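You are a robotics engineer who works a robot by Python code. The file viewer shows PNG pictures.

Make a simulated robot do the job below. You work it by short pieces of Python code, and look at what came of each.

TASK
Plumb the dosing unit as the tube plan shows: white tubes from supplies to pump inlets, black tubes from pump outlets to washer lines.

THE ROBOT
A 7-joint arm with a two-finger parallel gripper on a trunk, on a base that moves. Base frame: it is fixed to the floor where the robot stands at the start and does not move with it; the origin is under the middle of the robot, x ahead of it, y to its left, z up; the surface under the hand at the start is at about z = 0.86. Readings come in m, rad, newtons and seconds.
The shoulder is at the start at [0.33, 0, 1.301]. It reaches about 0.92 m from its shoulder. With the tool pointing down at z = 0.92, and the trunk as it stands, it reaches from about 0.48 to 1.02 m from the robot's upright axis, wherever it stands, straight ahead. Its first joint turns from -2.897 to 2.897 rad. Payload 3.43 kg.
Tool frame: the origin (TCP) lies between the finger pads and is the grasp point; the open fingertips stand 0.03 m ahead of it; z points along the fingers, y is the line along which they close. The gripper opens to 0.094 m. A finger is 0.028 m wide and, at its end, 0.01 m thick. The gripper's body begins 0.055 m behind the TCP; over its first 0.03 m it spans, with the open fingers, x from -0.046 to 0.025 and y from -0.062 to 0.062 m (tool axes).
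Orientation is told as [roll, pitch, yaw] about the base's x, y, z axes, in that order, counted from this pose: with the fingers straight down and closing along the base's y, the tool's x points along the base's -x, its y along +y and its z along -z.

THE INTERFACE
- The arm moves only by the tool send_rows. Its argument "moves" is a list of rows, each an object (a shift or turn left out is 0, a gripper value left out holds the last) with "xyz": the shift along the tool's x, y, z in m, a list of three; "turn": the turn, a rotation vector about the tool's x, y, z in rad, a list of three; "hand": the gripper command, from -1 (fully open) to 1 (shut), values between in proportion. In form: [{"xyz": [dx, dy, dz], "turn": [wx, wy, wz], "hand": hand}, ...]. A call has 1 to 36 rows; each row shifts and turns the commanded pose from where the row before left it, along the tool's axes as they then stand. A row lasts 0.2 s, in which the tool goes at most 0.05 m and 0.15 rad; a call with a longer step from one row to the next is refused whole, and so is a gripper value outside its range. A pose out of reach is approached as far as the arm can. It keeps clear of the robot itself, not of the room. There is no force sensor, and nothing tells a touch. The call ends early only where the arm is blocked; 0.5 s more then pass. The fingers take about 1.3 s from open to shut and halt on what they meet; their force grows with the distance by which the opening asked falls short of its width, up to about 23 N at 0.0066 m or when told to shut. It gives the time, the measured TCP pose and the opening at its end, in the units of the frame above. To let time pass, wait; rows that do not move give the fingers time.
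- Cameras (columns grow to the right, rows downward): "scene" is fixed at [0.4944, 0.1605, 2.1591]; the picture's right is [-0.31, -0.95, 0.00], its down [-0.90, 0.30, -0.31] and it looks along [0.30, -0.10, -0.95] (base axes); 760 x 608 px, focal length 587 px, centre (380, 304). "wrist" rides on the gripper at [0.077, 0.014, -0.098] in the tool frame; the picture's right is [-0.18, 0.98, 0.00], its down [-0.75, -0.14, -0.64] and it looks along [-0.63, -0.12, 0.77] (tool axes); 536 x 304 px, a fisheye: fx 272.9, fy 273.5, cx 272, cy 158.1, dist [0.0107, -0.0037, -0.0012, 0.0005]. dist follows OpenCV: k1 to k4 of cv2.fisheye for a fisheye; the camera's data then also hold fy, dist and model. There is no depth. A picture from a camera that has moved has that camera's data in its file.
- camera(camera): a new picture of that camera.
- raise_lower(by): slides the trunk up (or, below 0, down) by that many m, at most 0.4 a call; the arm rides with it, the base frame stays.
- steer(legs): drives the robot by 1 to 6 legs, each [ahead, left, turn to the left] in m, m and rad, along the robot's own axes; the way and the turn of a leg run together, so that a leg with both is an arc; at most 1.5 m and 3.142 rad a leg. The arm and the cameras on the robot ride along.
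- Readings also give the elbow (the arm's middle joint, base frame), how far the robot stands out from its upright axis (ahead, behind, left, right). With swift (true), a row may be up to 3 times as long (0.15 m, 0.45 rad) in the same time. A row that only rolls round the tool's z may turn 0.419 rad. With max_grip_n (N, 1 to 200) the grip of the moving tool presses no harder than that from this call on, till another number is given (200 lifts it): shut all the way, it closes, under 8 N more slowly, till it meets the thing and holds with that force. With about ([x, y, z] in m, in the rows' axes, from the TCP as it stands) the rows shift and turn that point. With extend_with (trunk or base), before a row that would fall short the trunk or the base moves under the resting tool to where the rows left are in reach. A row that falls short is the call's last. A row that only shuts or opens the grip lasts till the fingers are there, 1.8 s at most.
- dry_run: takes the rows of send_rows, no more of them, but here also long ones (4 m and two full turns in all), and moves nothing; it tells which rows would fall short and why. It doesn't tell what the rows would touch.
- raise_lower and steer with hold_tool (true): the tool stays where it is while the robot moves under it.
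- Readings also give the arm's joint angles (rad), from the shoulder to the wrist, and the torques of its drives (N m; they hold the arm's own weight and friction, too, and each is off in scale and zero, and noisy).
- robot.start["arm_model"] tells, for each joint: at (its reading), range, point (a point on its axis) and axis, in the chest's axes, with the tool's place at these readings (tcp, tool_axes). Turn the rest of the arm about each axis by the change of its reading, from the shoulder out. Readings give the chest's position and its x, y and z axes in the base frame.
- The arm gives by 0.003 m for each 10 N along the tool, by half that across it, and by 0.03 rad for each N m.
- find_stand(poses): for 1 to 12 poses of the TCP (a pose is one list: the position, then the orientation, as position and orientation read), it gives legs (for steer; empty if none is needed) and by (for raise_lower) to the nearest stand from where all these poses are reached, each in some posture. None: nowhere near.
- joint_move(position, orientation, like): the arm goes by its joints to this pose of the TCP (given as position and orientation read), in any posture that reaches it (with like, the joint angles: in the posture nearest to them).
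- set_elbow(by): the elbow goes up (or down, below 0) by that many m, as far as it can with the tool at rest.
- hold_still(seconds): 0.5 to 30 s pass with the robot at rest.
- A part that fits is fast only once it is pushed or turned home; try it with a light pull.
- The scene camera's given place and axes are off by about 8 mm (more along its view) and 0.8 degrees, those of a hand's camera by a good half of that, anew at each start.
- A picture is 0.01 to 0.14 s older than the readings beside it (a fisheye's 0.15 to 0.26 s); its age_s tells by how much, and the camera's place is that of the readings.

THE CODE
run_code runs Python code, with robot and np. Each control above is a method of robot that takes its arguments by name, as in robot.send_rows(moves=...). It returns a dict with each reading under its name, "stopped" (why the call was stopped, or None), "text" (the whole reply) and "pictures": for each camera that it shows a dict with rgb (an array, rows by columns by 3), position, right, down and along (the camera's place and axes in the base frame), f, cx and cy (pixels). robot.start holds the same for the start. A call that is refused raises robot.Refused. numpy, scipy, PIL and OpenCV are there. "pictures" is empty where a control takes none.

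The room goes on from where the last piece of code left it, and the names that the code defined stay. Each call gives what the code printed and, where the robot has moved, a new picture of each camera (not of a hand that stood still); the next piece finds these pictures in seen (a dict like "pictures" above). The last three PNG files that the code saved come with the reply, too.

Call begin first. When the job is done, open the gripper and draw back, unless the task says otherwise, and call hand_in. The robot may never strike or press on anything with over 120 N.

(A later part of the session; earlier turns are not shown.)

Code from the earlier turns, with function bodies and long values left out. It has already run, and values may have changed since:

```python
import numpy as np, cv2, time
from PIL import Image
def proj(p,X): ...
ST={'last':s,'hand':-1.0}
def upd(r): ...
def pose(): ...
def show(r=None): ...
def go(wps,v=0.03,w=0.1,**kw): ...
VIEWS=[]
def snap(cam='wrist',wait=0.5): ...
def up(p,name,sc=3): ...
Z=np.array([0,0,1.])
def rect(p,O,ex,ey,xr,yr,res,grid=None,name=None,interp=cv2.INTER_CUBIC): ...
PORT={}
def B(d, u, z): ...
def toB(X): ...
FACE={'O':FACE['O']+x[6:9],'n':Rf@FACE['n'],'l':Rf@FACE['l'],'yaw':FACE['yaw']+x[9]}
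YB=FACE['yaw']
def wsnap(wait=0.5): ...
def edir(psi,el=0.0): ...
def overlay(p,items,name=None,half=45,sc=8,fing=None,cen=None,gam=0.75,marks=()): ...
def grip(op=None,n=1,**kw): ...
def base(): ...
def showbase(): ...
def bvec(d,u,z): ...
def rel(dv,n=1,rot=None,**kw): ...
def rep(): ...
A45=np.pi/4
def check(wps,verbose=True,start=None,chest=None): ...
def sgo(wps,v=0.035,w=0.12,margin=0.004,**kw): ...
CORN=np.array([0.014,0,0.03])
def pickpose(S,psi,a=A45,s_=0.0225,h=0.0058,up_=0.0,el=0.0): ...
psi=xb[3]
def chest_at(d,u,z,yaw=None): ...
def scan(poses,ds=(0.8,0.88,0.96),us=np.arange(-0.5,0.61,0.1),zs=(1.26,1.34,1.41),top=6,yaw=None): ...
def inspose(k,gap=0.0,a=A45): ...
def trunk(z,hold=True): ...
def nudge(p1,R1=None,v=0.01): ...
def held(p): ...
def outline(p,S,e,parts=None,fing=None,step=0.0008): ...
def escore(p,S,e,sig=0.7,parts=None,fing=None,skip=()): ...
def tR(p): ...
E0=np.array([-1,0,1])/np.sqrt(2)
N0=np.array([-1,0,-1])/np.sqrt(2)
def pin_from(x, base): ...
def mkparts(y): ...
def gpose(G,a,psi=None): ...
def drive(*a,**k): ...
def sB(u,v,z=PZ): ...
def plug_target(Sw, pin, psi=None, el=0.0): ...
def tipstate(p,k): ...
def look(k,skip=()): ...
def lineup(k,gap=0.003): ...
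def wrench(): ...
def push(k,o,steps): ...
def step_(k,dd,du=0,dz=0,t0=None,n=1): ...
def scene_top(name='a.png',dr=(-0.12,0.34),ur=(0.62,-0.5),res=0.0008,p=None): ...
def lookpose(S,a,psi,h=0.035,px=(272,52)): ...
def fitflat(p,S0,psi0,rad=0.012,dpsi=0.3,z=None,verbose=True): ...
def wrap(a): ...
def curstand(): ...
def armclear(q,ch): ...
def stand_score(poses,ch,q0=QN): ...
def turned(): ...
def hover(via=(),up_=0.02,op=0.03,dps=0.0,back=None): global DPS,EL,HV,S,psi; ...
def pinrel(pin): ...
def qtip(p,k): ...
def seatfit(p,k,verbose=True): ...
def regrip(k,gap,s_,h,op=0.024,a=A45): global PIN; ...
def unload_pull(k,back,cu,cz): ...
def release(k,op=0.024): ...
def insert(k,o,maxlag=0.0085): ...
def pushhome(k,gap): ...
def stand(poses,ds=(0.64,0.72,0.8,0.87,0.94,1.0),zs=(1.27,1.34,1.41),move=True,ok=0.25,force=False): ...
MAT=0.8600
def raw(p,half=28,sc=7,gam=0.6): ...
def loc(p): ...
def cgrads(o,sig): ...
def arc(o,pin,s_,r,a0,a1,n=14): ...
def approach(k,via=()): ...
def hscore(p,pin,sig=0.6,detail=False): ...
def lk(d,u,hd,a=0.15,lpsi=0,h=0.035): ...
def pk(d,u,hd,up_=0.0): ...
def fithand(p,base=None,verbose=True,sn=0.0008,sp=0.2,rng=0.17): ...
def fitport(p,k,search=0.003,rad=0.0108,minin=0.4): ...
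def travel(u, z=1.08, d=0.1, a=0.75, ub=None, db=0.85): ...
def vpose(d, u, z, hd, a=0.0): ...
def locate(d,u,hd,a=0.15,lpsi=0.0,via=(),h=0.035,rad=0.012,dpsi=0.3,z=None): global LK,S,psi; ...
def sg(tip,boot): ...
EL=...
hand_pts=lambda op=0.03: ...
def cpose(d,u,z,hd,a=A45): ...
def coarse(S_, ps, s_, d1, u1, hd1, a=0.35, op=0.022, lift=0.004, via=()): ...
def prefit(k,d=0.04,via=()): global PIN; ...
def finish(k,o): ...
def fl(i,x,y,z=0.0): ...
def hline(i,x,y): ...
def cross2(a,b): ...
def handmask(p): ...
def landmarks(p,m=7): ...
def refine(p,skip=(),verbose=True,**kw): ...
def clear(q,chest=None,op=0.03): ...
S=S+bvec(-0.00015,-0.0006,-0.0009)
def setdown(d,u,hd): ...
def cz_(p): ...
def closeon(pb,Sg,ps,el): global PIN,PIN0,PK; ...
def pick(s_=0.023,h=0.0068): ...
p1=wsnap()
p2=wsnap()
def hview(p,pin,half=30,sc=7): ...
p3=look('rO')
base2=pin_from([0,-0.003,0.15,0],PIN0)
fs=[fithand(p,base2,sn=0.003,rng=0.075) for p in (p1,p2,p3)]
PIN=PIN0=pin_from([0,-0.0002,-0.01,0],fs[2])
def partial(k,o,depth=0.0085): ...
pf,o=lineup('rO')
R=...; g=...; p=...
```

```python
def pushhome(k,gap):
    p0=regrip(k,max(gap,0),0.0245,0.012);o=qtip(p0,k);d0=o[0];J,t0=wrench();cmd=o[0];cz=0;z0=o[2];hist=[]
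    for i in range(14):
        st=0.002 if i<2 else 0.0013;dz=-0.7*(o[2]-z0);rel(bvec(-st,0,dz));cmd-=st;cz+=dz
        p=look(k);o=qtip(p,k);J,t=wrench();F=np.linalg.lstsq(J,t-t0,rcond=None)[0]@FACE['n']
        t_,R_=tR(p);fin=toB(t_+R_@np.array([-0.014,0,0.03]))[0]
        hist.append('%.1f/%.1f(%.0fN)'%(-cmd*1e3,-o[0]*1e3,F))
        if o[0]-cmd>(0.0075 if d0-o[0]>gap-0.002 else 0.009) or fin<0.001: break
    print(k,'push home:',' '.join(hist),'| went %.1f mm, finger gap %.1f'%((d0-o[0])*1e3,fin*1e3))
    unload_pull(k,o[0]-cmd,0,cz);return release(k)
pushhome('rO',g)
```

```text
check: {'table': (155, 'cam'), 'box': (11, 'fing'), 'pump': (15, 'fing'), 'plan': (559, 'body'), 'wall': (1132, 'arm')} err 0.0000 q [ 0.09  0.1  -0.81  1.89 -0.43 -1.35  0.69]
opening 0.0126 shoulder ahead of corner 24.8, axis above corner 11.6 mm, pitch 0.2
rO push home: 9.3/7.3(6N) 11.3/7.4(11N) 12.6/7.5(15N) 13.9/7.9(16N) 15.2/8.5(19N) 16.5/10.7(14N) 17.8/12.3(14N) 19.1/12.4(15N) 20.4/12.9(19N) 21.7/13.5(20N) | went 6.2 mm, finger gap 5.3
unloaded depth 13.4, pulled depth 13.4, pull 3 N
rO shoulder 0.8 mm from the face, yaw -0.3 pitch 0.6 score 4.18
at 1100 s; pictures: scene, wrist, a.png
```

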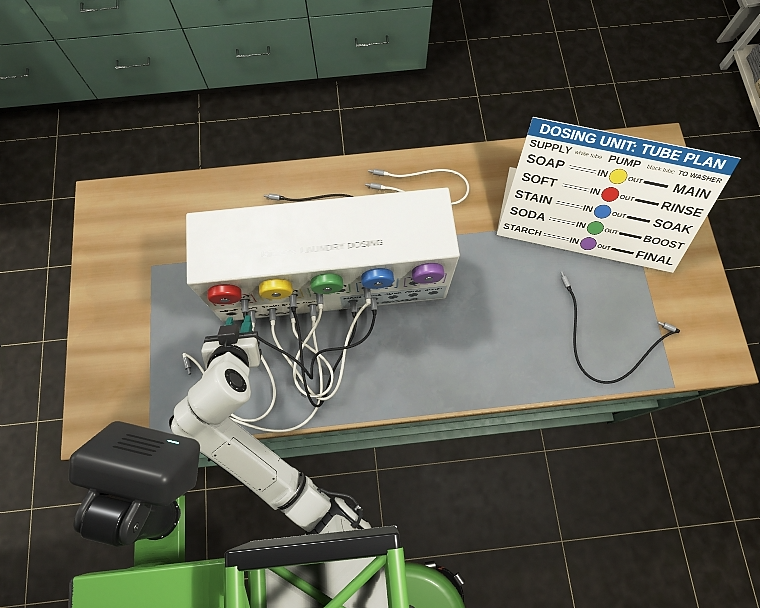

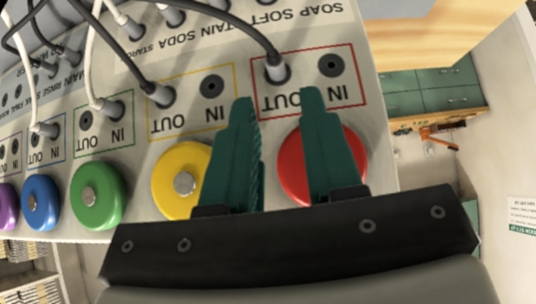

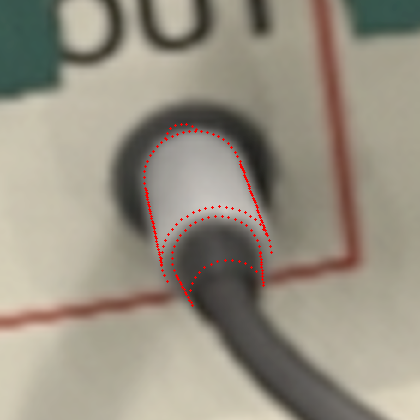

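```python
sgo([gpose(B(0.09,0.18,1.10),0.8),gpose(B(0.07,0.14,1.2),0.95),gpose(B(0.02,0.0,1.24),0.95)],v=0.025);show()
drive(0.85,0.82,hold=False);drive(0.66,0.99,hold=False,yaw=YB)
drive(0.3,1.0,hold=False);drive(-0.1,1.02,hold=False);drive(-0.1,1.08,hold=False)
```

```text
check: {'table': (164, 'elbow'), 'box': (57, 'fing'), 'pump': (31, 'fing'), 'plan': (423, 'fing'), 'wall': (1130, 'arm')} err 0.0000 q [ 0.27  0.39 -0.56  2.43 -0.08 -1.85  0.29]
t 1103.9 pos [0.8738, 0.1567, 1.2628] ori [-0.007, -0.947, -0.192] open 0.0236 stop None 
  q [0.305, 0.408, -0.607, 2.426, -0.07, -1.861, 0.309] elbow [0.5591, 0.177, 1.0822] tau [-1.81, 13.22, 1.66, 5.4, -0.53, 0.77, 0.15]
base [ 0.2406  1.1208 -0.215 ] in B [0.8456 0.8217] rel yaw -0.015 chest [0.5147 0.8182 1.4104] out [0.848, 0.45, 0.307, 0.331] None
base [ 0.4571  1.2484 -0.205 ] in B [0.6589 0.9899] rel yaw -0.005 chest [0.328  0.9917 1.4098] out [0.848, 0.45, 0.331, 0.341] None
base [ 0.8184  1.1867 -0.196 ] in B [0.2925 1.0014] rel yaw 0.004 chest [-0.037   1.0033  1.4104] out [0.848, 0.45, 0.326, 0.341] None
base [ 1.2136  1.1253 -0.202 ] in B [-0.107   1.0199] rel yaw -0.002 chest [-0.4379  1.0169  1.4115] out [0.848, 0.45, 0.33, 0.338] None
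base [ 1.2167  1.187  -0.209 ] in B [-0.0977  1.081 ] rel yaw -0.009 chest [-0.4288  1.0792  1.4106] out [0.848, 0.45, 0.348, 0.333] None
at 1121 s; pictures: scene, wrist
```

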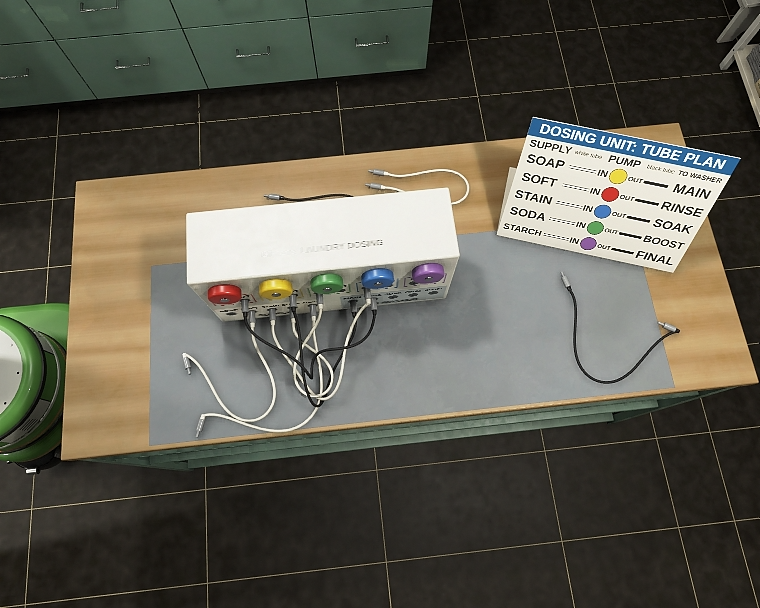

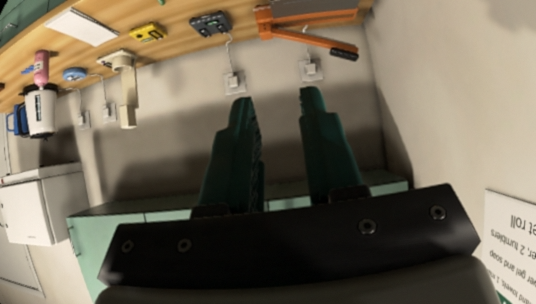

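```python
YL=YB-np.pi/2
upd(robot.steer(legs=[[0,0,float(wrap(YL-base()[2]))]]));showbase()
assert not ST['last']['stopped']
drive(-0.3,1.05,hold=False);drive(-0.3,0.94,hold=False,yaw=YL)
sgo([gpose(B(-0.31,0.08,1.12),0.5,YL),gpose(B(-0.31,0.10,1.03),0.3,YL)]);show()
grip(0.094);pb1=wsnap()
sgo([gpose(B(-0.31,-0.03,1.02),0.45,YL)]);pb2=wsnap()
Image.fromarray(np.vstack([rect(p,B(0,0,0.865),FACE['l'],-FACE['n'],(0.2,-0.45),(-0.42,-0.13),0.0006,grid=0.05) for p in (pb1,pb2)])).save('a.png')
```

```text
base [ 1.218   1.1856 -1.767 ] in B [-0.0993  1.0799] rel yaw -1.567 chest [-0.1011  0.7481  1.4094] out [0.848, 0.45, 0.294, 0.333] None
base [ 1.4171  1.1144 -1.765 ] in B [-0.3086  1.0498] rel yaw -1.565 chest [-0.3084  0.7202  1.411 ] out [0.848, 0.45, 0.343, 0.309] None
base [ 1.3805  1.0112 -1.77  ] in B [-0.2933  0.9413] rel yaw -1.570 chest [-0.2981  0.6104  1.4104] out [0.848, 0.45, 0.347, 0.319] None
check: {'table': (147, 'elbow'), 'box': (97, 'body'), 'pump': (247, 'body'), 'plan': (477, 'fing'), 'wall': (865, 'arm')} err 0.0000 q [ 0.31  0.38 -0.59  1.91  0.14 -1.94  0.34]
t 1131.1 pos [1.2326, 0.1817, 1.0577] ori [-0.004, -0.306, -1.773] open 0.0236 stop None 
  q [0.267, 0.372, -0.548, 1.915, 0.11, -1.939, 0.337] elbow [1.2619, 0.5304, 1.074] tau [-1.64, 15.83, 1.74, 7.97, -0.74, 0.21, 0.13]
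check: {'table': (152, 'elbow'), 'box': (95, 'elbow'), 'pump': (233, 'elbow'), 'plan': (372, 'fing'), 'wall': (874, 'arm')} err 0.0000 q [ 0.22  0.59 -0.53  1.49  0.16 -1.57  0.34]
at 1135 s; pictures: scene, wrist, a.png
```

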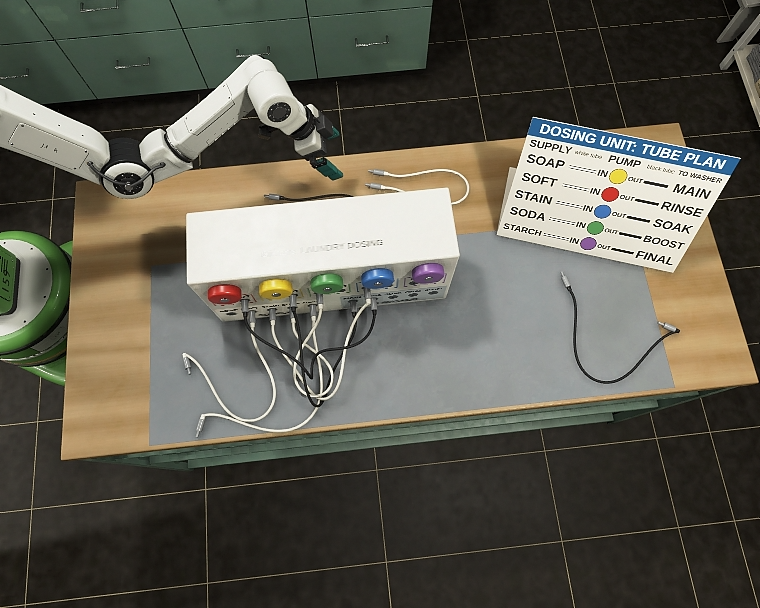

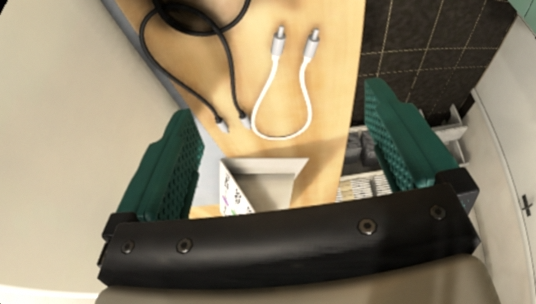

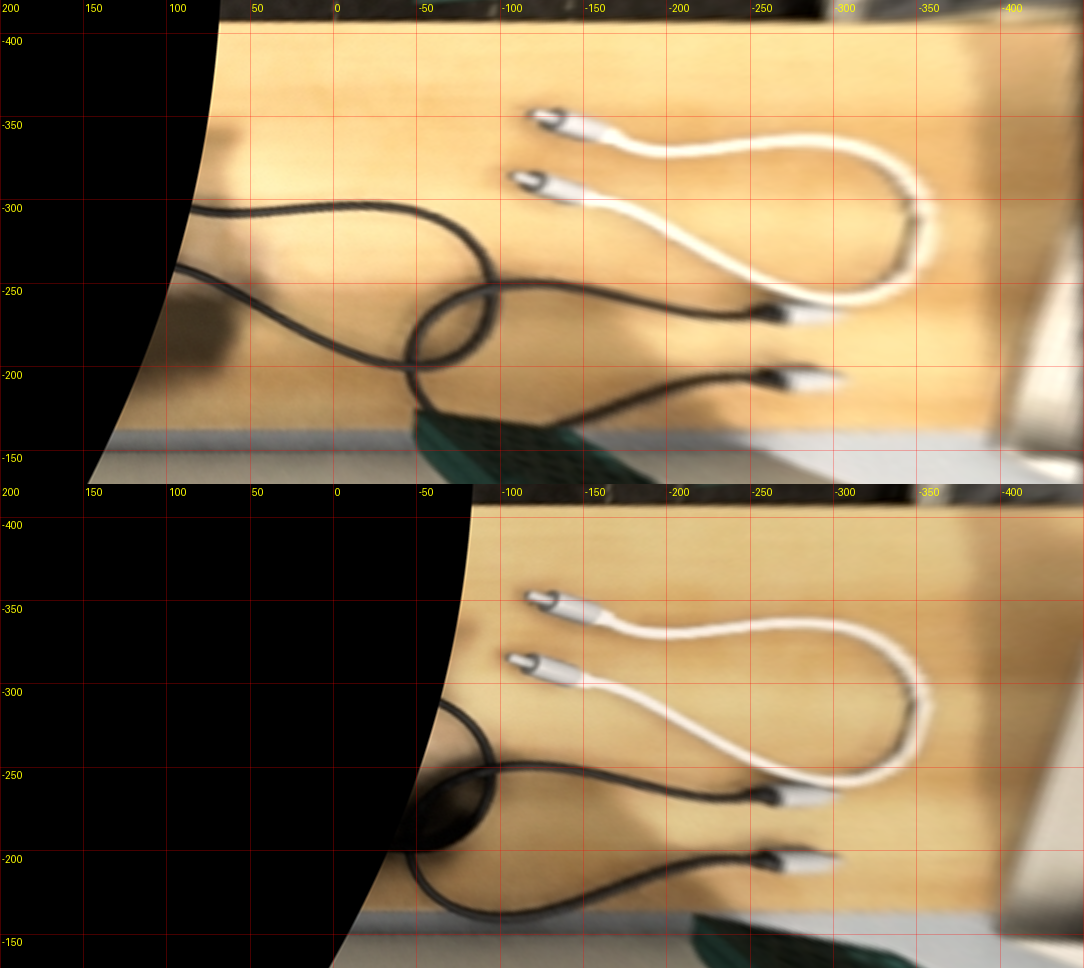

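```python
WHITE=False;grip(0.03)
g=sg((264,197),(282,198))
locate(g[0]+0.008,g[1],g[2],a=0.1,lpsi=-90,rad=0.015,via=[gpose(B(-0.31,0.08,0.97),0.3,YL)]);show()
```

```text
guess [-0.313  0.129] 80
check: {'table': (85, 'fing'), 'box': (89, 'body'), 'pump': (236, 'elbow'), 'plan': (393, 'fing'), 'wall': (855, 'arm')} err 0.0000 q [ 0.3   0.35 -0.58  1.55  0.17 -1.75  0.3 ]
plug at [-308.8  133.1  867.5] heading rel 75.7 deg score 3.03
t 1138.9 pos [1.2197, 0.1838, 0.9276] ori [0.001, -0.097, -1.77] open 0.0304 stop None 
  q [0.309, 0.361, -0.593, 1.553, 0.178, -1.756, 0.304] elbow [1.2575, 0.5374, 1.0734] tau [-1.51, 16.74, 1.92, 9.02, -0.78, -0.03, 0.11]
at 1139 s; pictures: scene, wrist, a.png
```

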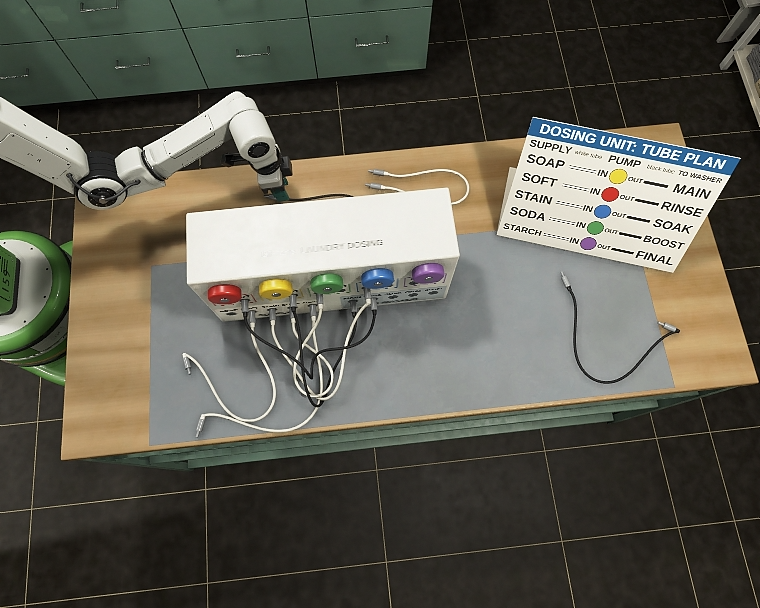

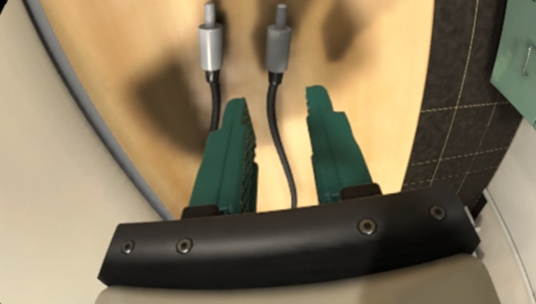

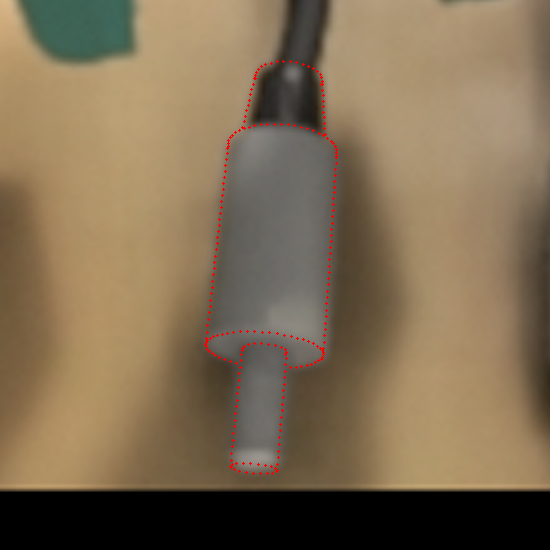

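```python
def grab(d,u,hd,a=0.1,z=0.8612,op=None):
    sgo([vpose(d,u,z+0.025,hd,a),vpose(d,u,z,hd,a)],v=0.012);grip(op,n=2);print('opening',ST['last']['opening'])
    if ST['last']['opening']<0.004: raise RuntimeError('missed')
def letgo(d,u,hd,a=0.1):
    sgo([vpose(d,u,0.8615,hd,a)],v=0.01);grip(0.018);grip(0.03);sgo([vpose(d,u,0.92,hd,a)],v=0.012);upd(robot.hold_still(seconds=1))
c=toB(S-0.013*edir(psi));grab(c[0],c[1],-104.3)
sgo([vpose(c[0],c[1],0.868,-104.3,0.1),vpose(-0.32,0.24,0.868,-95,0.1)],v=0.012)
drive(-0.3,1.08,hold=False)
p=wsnap();print(toB(pose()[0]))
```

```text
check: {'table': (51, 'fing'), 'box': (88, 'body'), 'pump': (239, 'body'), 'plan': (486, 'motor'), 'wall': (831, 'arm')} err 0.0002 q [ 0.28  0.28 -0.57  1.54  0.1  -1.69  0.54]
opening 0.0127
check: {'table': (57, 'fing'), 'box': (91, 'body'), 'pump': (245, 'body'), 'plan': (506, 'motor'), 'wall': (715, 'arm')} err 0.0001 q [ 0.34 -0.06 -0.57  1.92 -0.06 -1.78  0.3 ]
base [ 1.4181  1.1441 -1.771 ] in B [-0.3036  1.0791] rel yaw -1.571 chest [-0.3042  0.7489  1.4105] out [0.738, 0.45, 0.344, 0.313] None
[-0.3272  0.3814  0.9006]
at 1147 s; pictures: scene, wrist
```

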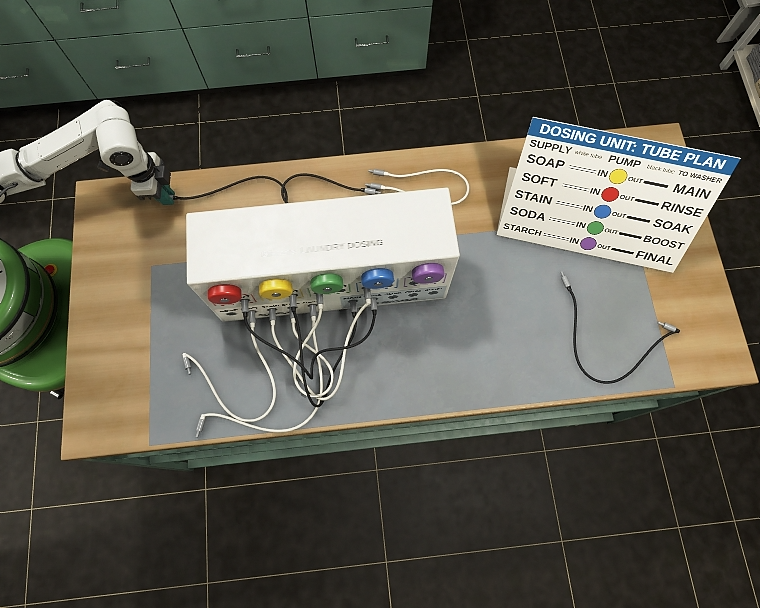

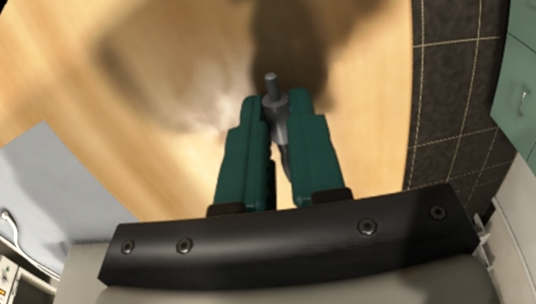

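```python
sgo([vpose(-0.32,0.33,0.96,-105,0.25)],v=0.012)
p=wsnap();up(p,'a.png',2)
rect(p,B(0,0,0.865),FACE['l'],-FACE['n'],(0.4,-0.3),(-0.42,-0.13),0.0006,grid=0.05,name='b.png');
```

```text
check: {'table': (77, 'fing'), 'box': (136, 'body'), 'pump': (280, 'body'), 'plan': (727, 'motor'), 'wall': (585, 'arm')} err 0.0000 q [ 0.29  0.07 -0.57  2.07 -0.1  -1.91  0.51]
at 1150 s; pictures: scene, wrist, a.png, b.png
```

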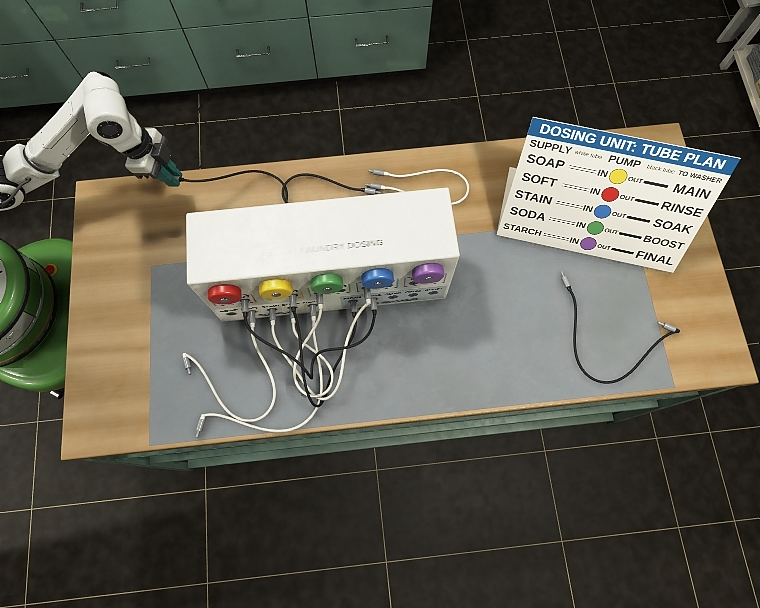

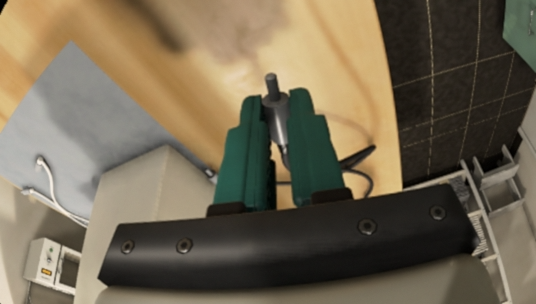

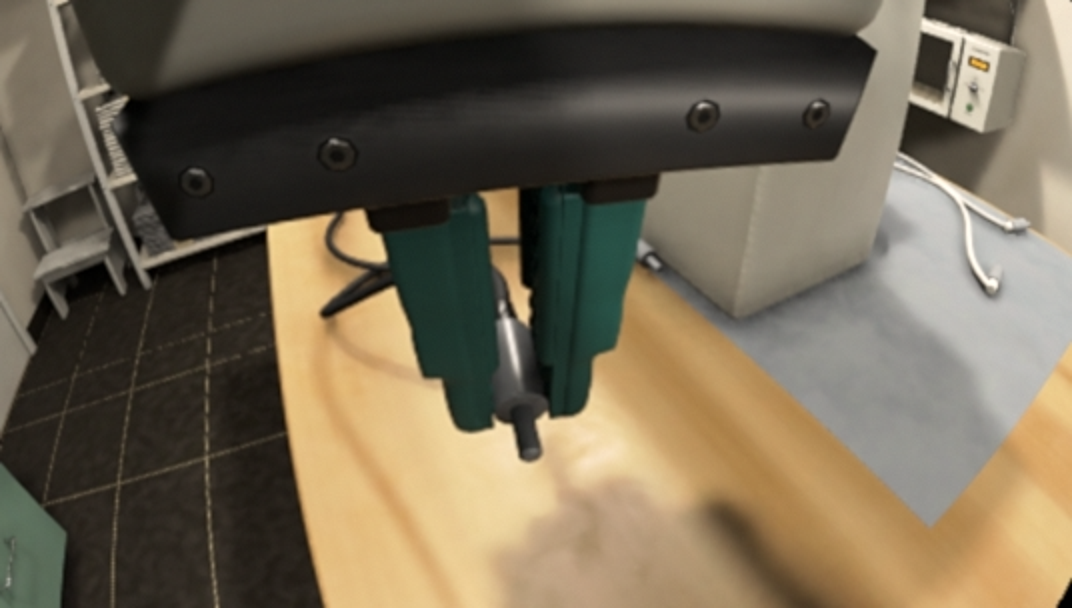

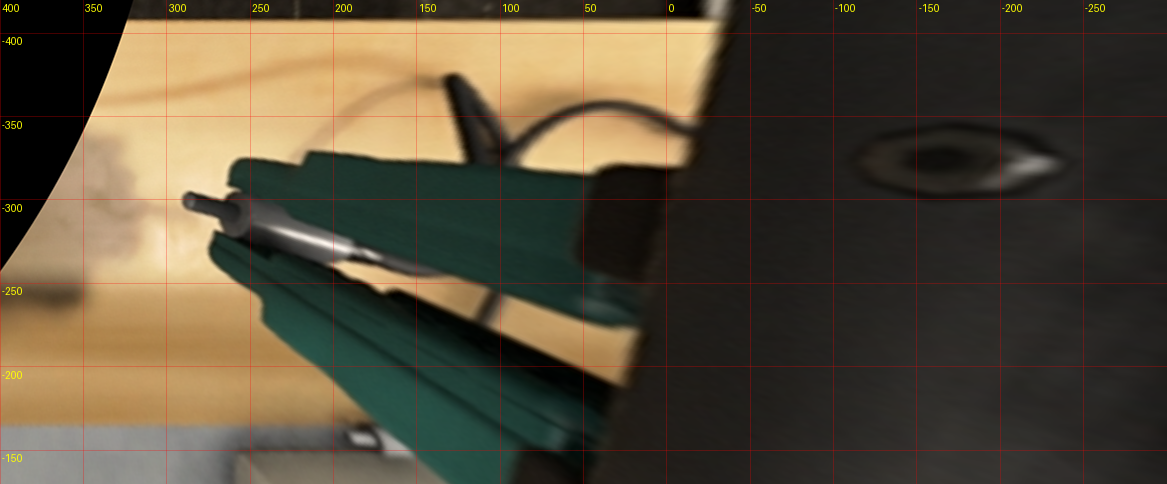

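```python
from PIL import Image
P=snap('scene',0); Image.fromarray(P['rgb']).resize((1520,1216),Image.LANCZOS).save('s.png')
W_=snap('wrist',0); Image.fromarray(W_['rgb']).resize((1072,608),Image.LANCZOS).save('w.png')
scene_top('a.png',dr=(-0.45,0.3),ur=(0.65,-0.5),res=0.001,p=P)
show(); showbase()
```

```text
t 1150.2 pos [1.2886, 0.4139, 0.9916] ori [0.002, -0.248, -2.035] open 0.0127 stop None 
  q [0.274, 0.068, -0.562, 2.068, -0.098, -1.909, 0.51] elbow [1.3473, 0.7633, 1.0426] tau [-1.53, 10.55, 0.57, 8.49, -0.78, 0.07, 0.11]
base [ 1.4202  1.1419 -1.768 ] in B [-0.3061  1.0773] rel yaw -1.568 chest [-0.3048  0.7475  1.4103] out [0.773, 0.45, 0.344, 0.313] None
at 1150 s; pictures: s.png, w.png, a.png
```

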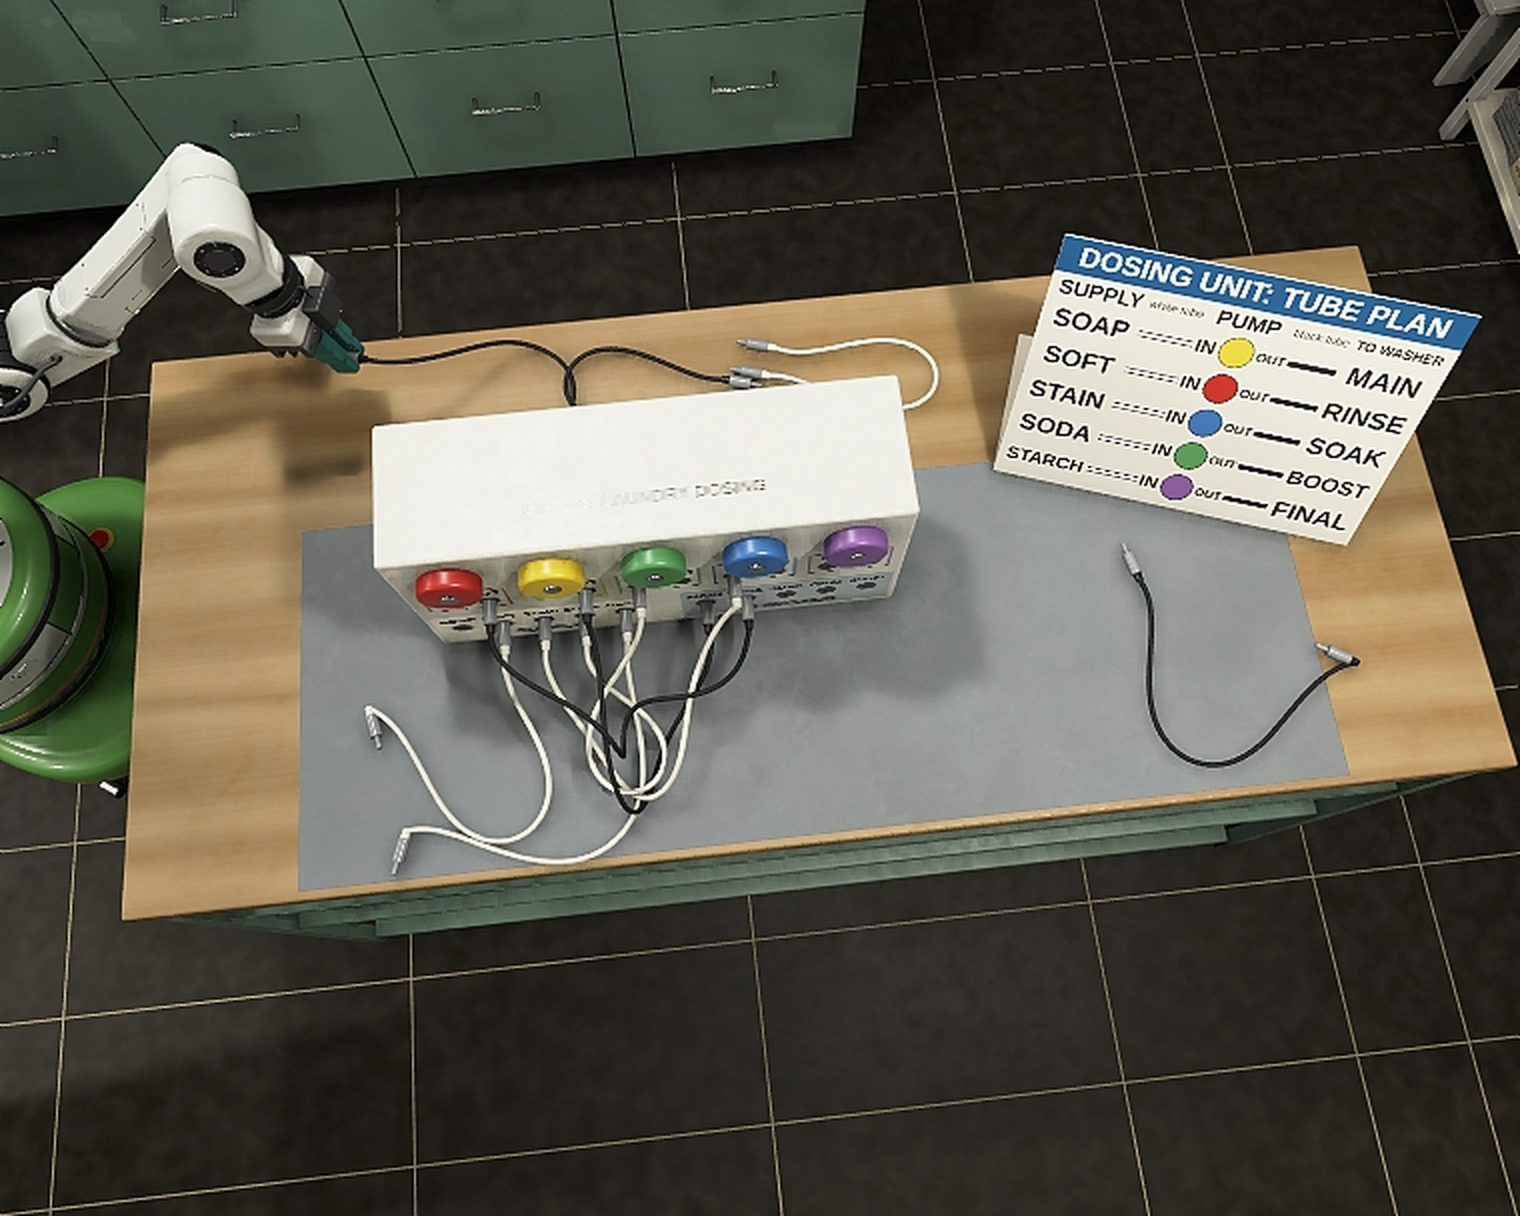

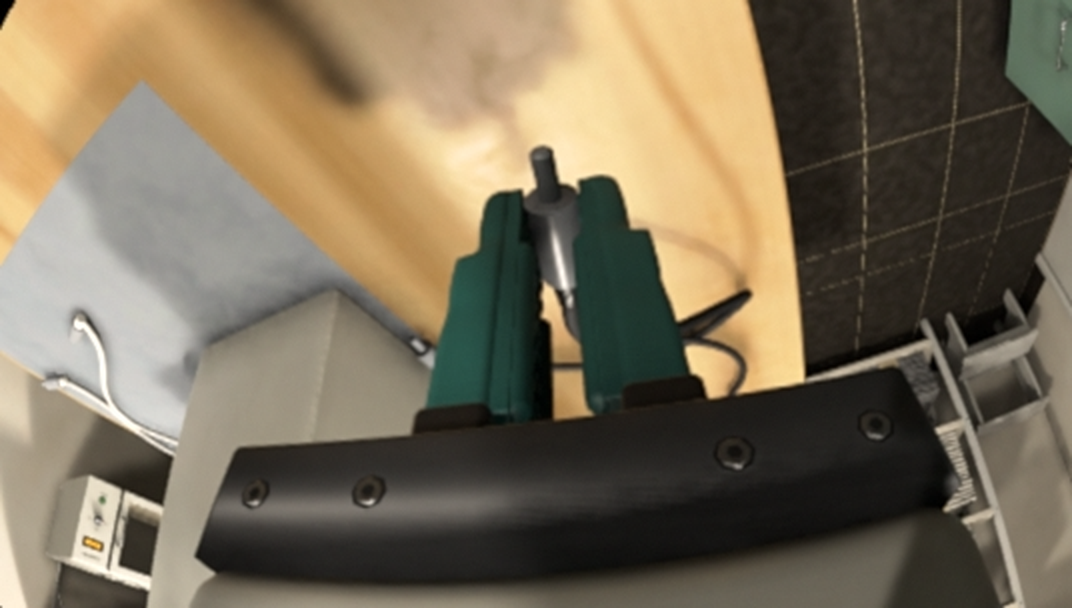

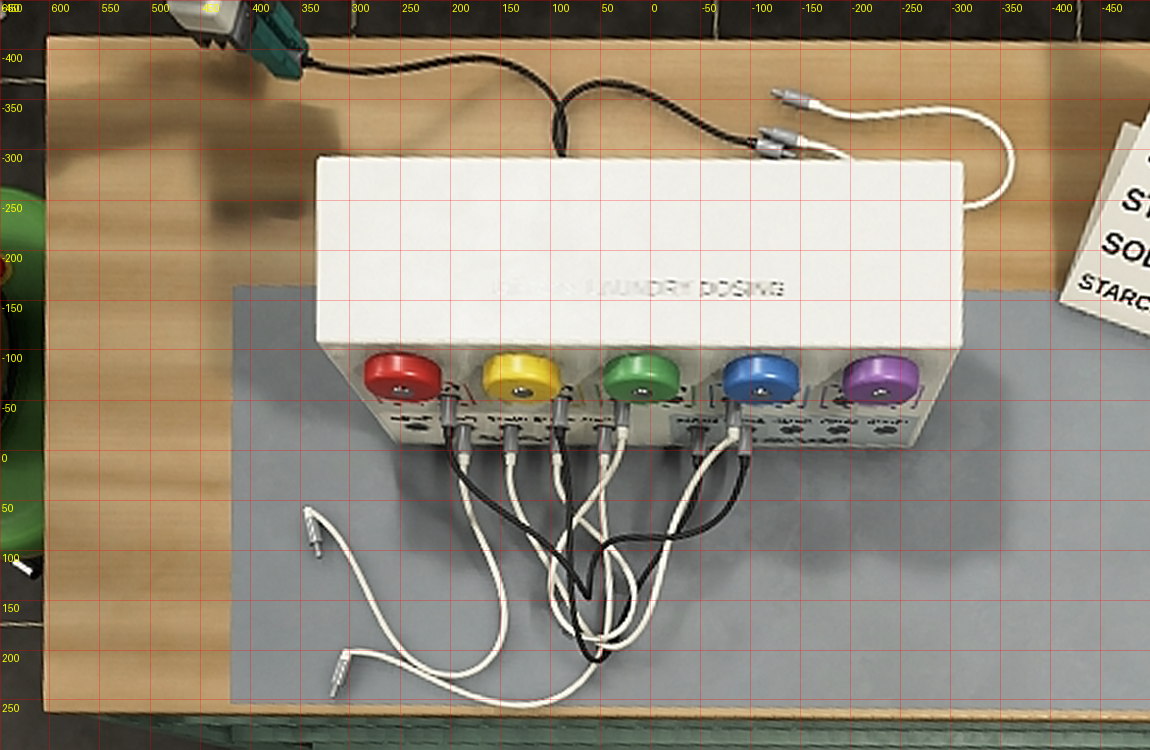

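```python
im=Image.fromarray(P['rgb']).crop((240,150,400,215)).resize((1280,520),Image.BICUBIC);im.save('s.png')
for wps in ([vpose(-0.30,0.25,1.1,-105,0.0),vpose(-0.29,0.12,1.2,-100,0.3)],
            [vpose(-0.30,0.25,1.1,-105,0.5),vpose(-0.29,0.12,1.2,-95,0.8),vpose(-0.28,0.03,1.3,-90,1.1),vpose(-0.28,0.03,1.42,-90,1.3)]):
    check(wps)
```

```text
check: {'table': (124, 'elbow'), 'box': (94, 'body'), 'pump': (225, 'elbow'), 'plan': (528, 'fing'), 'wall': (646, 'arm')} err 0.0177 q [ 0.55  1.09 -1.01  1.7   0.8  -1.95  0.9 ]
check: {'table': (124, 'elbow'), 'box': (110, 'body'), 'pump': (261, 'body'), 'plan': (474, 'fing'), 'wall': (632, 'arm')} err 0.0015 q [ 0.19  0.91 -0.36  1.81  0.04 -1.39  0.27]
at 1150 s; pictures: s.png
```

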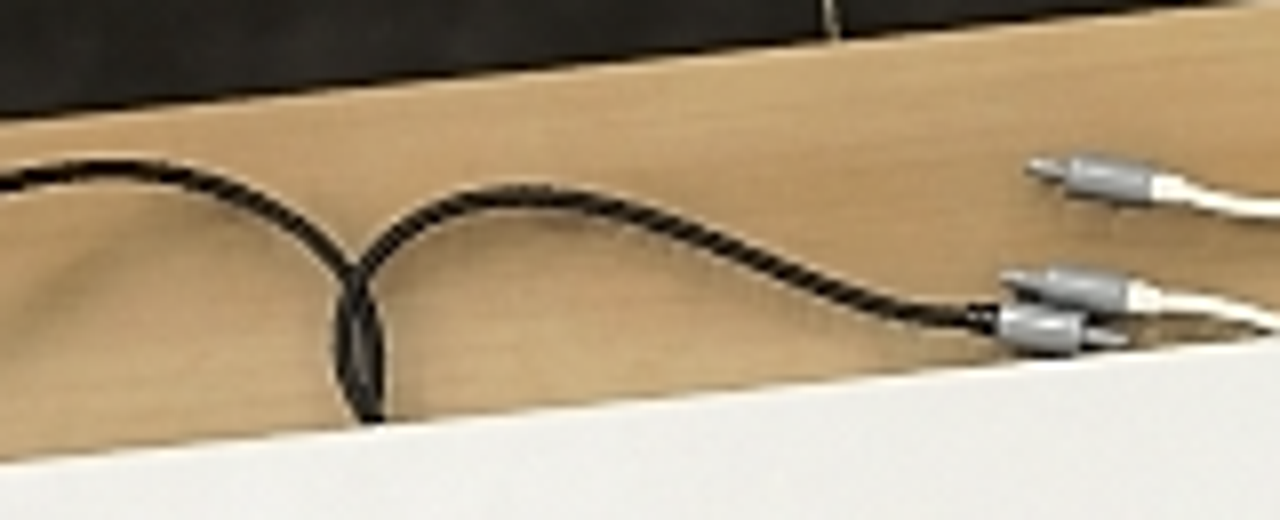

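```python
sgo([vpose(-0.31,0.27,1.05,-100,0.25)],v=0.02)
drive(-0.3,0.96)
sgo([vpose(-0.29,0.18,1.16,-95,0.2)],v=0.02)
def sview(box=(60,60,500,330),name='s.png',sc=3):
    global P
    P=snap('scene',0.5);im=Image.fromarray(P['rgb']).crop(box);im.resize((im.width*sc,im.height*sc),Image.LANCZOS).save(name)
sview();show()
```

```text
check: {'table': (124, 'elbow'), 'box': (101, 'body'), 'pump': (254, 'body'), 'plan': (666, 'motor'), 'wall': (641, 'arm')} err 0.0195 q [ 0.87  0.62 -1.33  2.12  0.49 -2.01  0.93]
base [ 1.3872  1.031  -1.772 ] in B [-0.2959  0.9621] rel yaw -1.572 chest [-0.2991  0.6323  1.4103] out [0.715, 0.45, 0.346, 0.364] None
check: {'table': (256, 'fing'), 'box': (101, 'body'), 'pump': (199, 'elbow'), 'plan': (580, 'motor'), 'wall': (855, 'arm')} err 0.0000 q [ 1.02  1.39 -1.57  2.33  1.24 -1.66  1.37]
t 1160.9 pos [1.2269, 0.2711, 1.1913] ori [-0.002, -0.203, -1.863] open 0.0127 stop None 
  q [1.019, 1.356, -1.545, 2.332, 1.232, -1.698, 1.361] elbow [0.9979, 0.5487, 1.3326] tau [-1.52, 16.1, 9.28, 2.51, -1.01, -0.09, 0.13]
at 1161 s; pictures: scene, wrist, s.png
```

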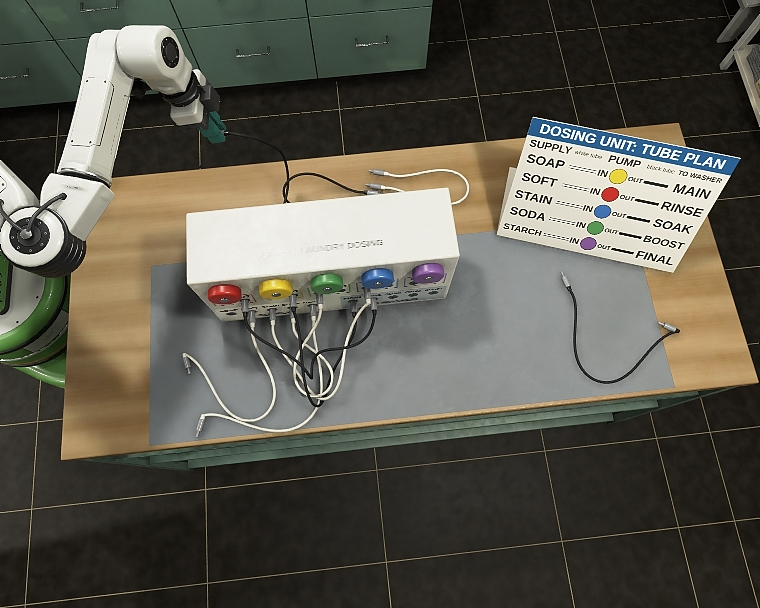

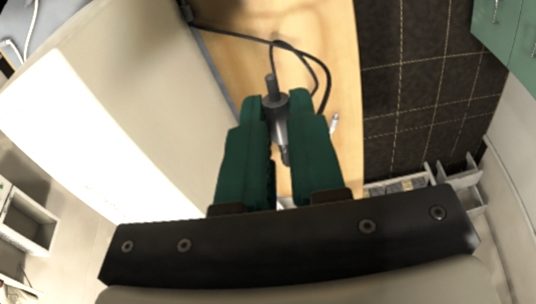

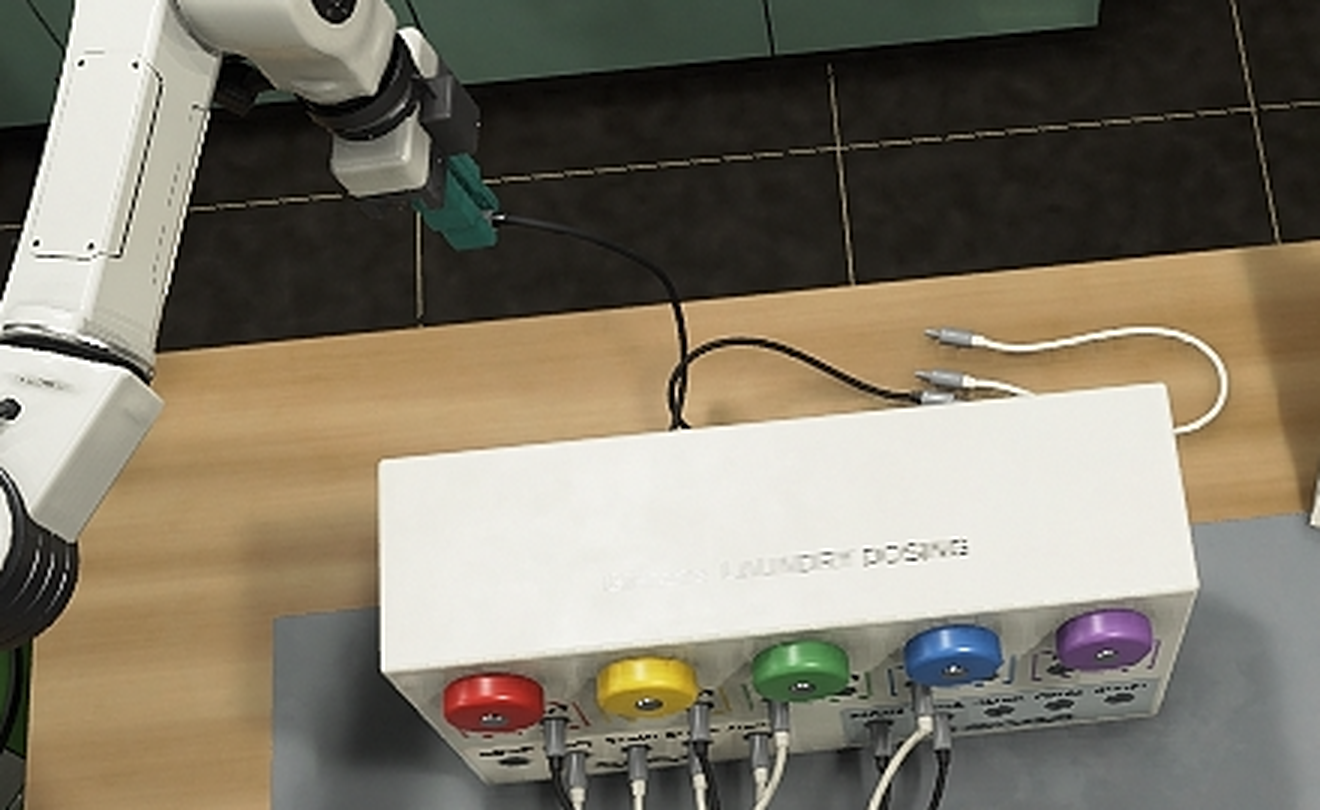

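```python
def wview(name='w.png',sc=2.5,wait=0.5):
    p=snap('wrist',wait);im=Image.fromarray(p['rgb']);im.resize((int(im.width*sc),int(im.height*sc)),Image.LANCZOS).save(name);return p
upd(robot.raise_lower(by=0.06));show();print(ST['last']['chest position'])
sgo([vpose(-0.28,0.16,1.27,-95,0.1)],v=0.015)
sview();wview();show()
```

```text
t 1161.7 pos [1.2274, 0.2719, 1.1968] ori [0.0, -0.201, -1.863] open 0.0127 stop None 
  q [1.019, 1.365, -1.552, 2.332, 1.234, -1.688, 1.365] elbow [0.9963, 0.5492, 1.3397] tau [-1.42, 16.99, 9.67, 2.42, -0.92, -0.19, 0.14]
[1.3237, 0.7076, 1.413]
check: {'table': (375, 'fing'), 'box': (129, 'fing'), 'pump': (228, 'elbow'), 'plan': (574, 'fing'), 'wall': (905, 'arm')} err 0.0000 q [ 0.95  1.56 -1.3   2.16  1.62 -1.77  1.29]
t 1165.5 pos [1.2117, 0.2507, 1.3017] ori [0.003, -0.098, -1.858] open 0.0127 stop None 
  q [0.969, 1.634, -1.361, 2.157, 1.644, -1.681, 1.281] elbow [0.997, 0.5313, 1.4464] tau [-1.45, 18.06, 9.93, -0.24, -0.9, -0.1, 0.12]
at 1165 s; pictures: scene, wrist, s.png, w.png
```

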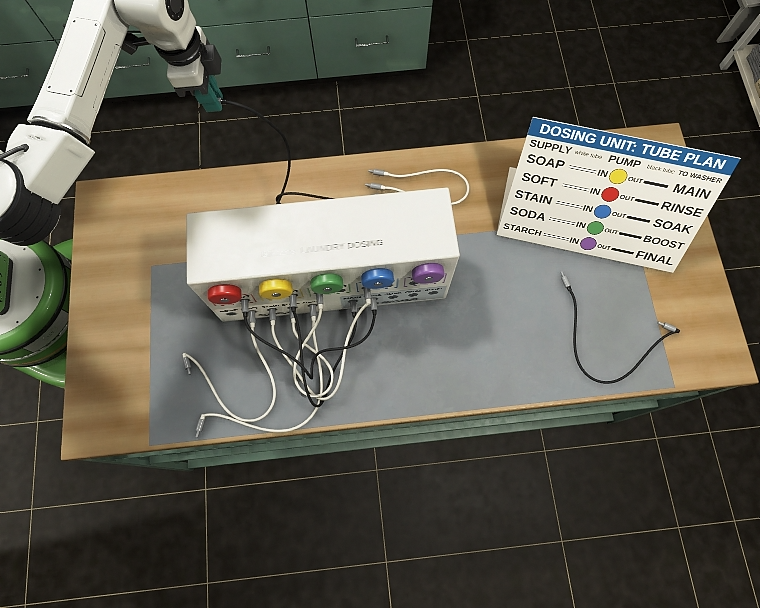

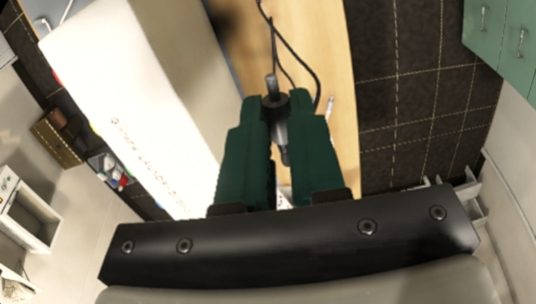

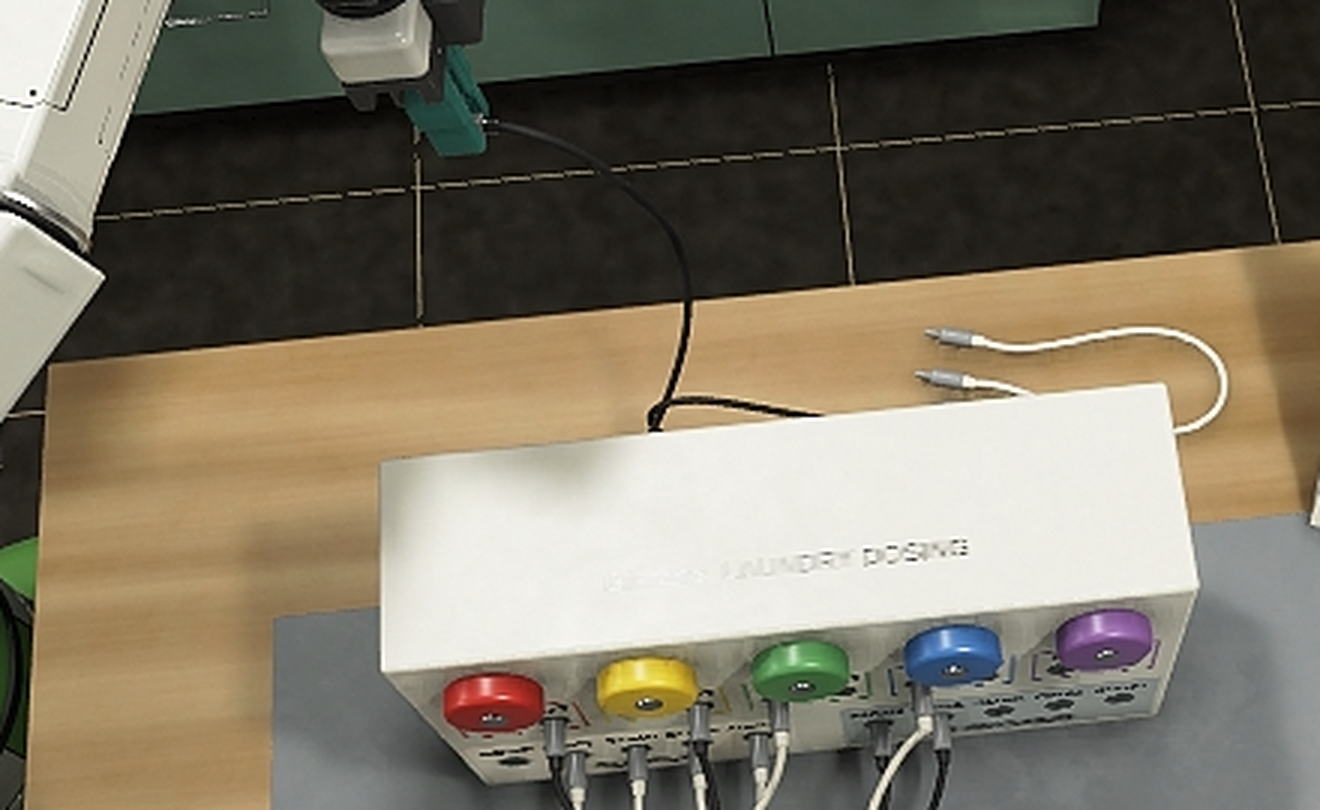

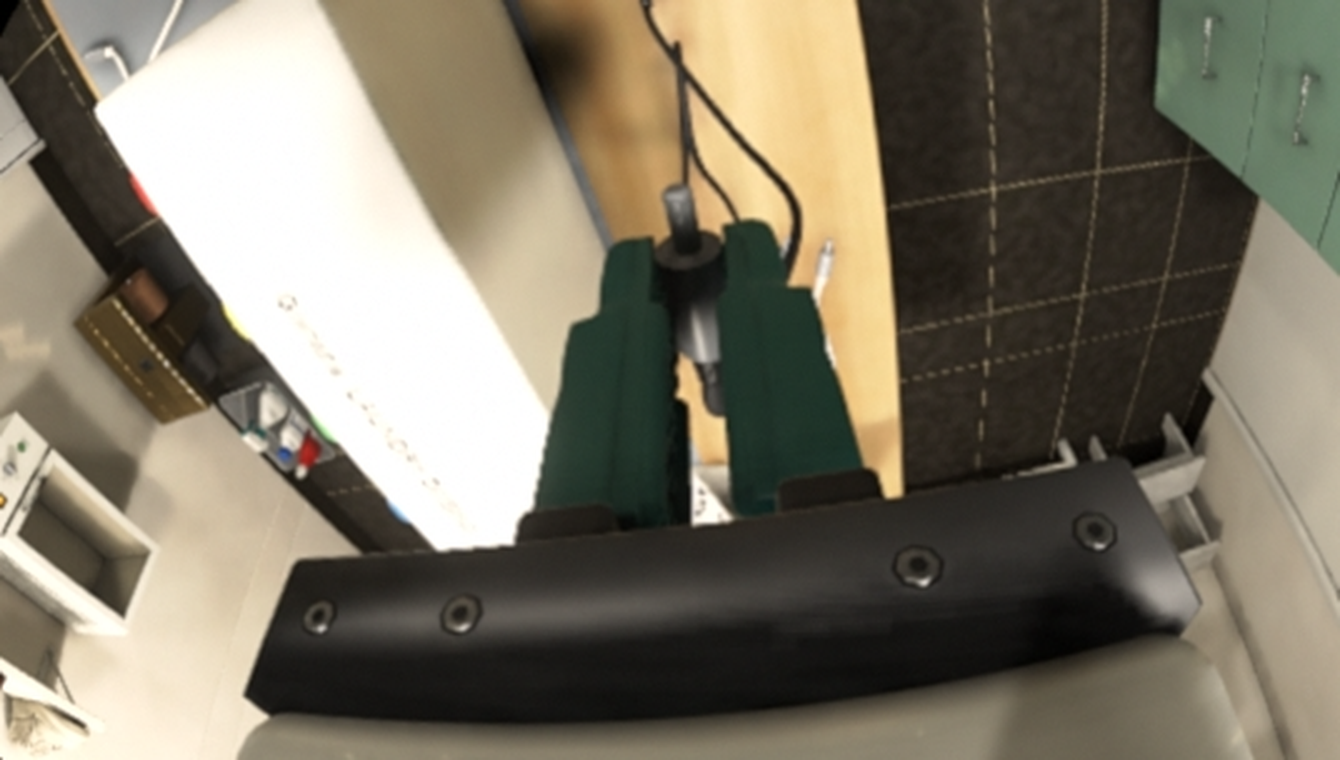

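```python
sgo([vpose(-0.29,0.15,1.33,-92,0.1)],v=0.01)
sview();wview();show()
```

```text
check: {'table': (480, 'fing'), 'box': (197, 'fing'), 'pump': (313, 'elbow'), 'plan': (576, 'fing'), 'wall': (919, 'arm')} err 0.0000 q [ 0.92  1.73 -1.26  2.06  1.77 -1.73  1.21]
t 1169.8 pos [1.2215, 0.2391, 1.3625] ori [-0.004, -0.104, -1.808] open 0.0127 stop None 
  q [0.925, 1.754, -1.272, 2.063, 1.777, -1.707, 1.215] elbow [1.0128, 0.5197, 1.4933] tau [-1.53, 18.01, 9.75, -1.22, -0.92, -0.11, 0.11]
at 1170 s; pictures: scene, wrist, s.png, w.png
```

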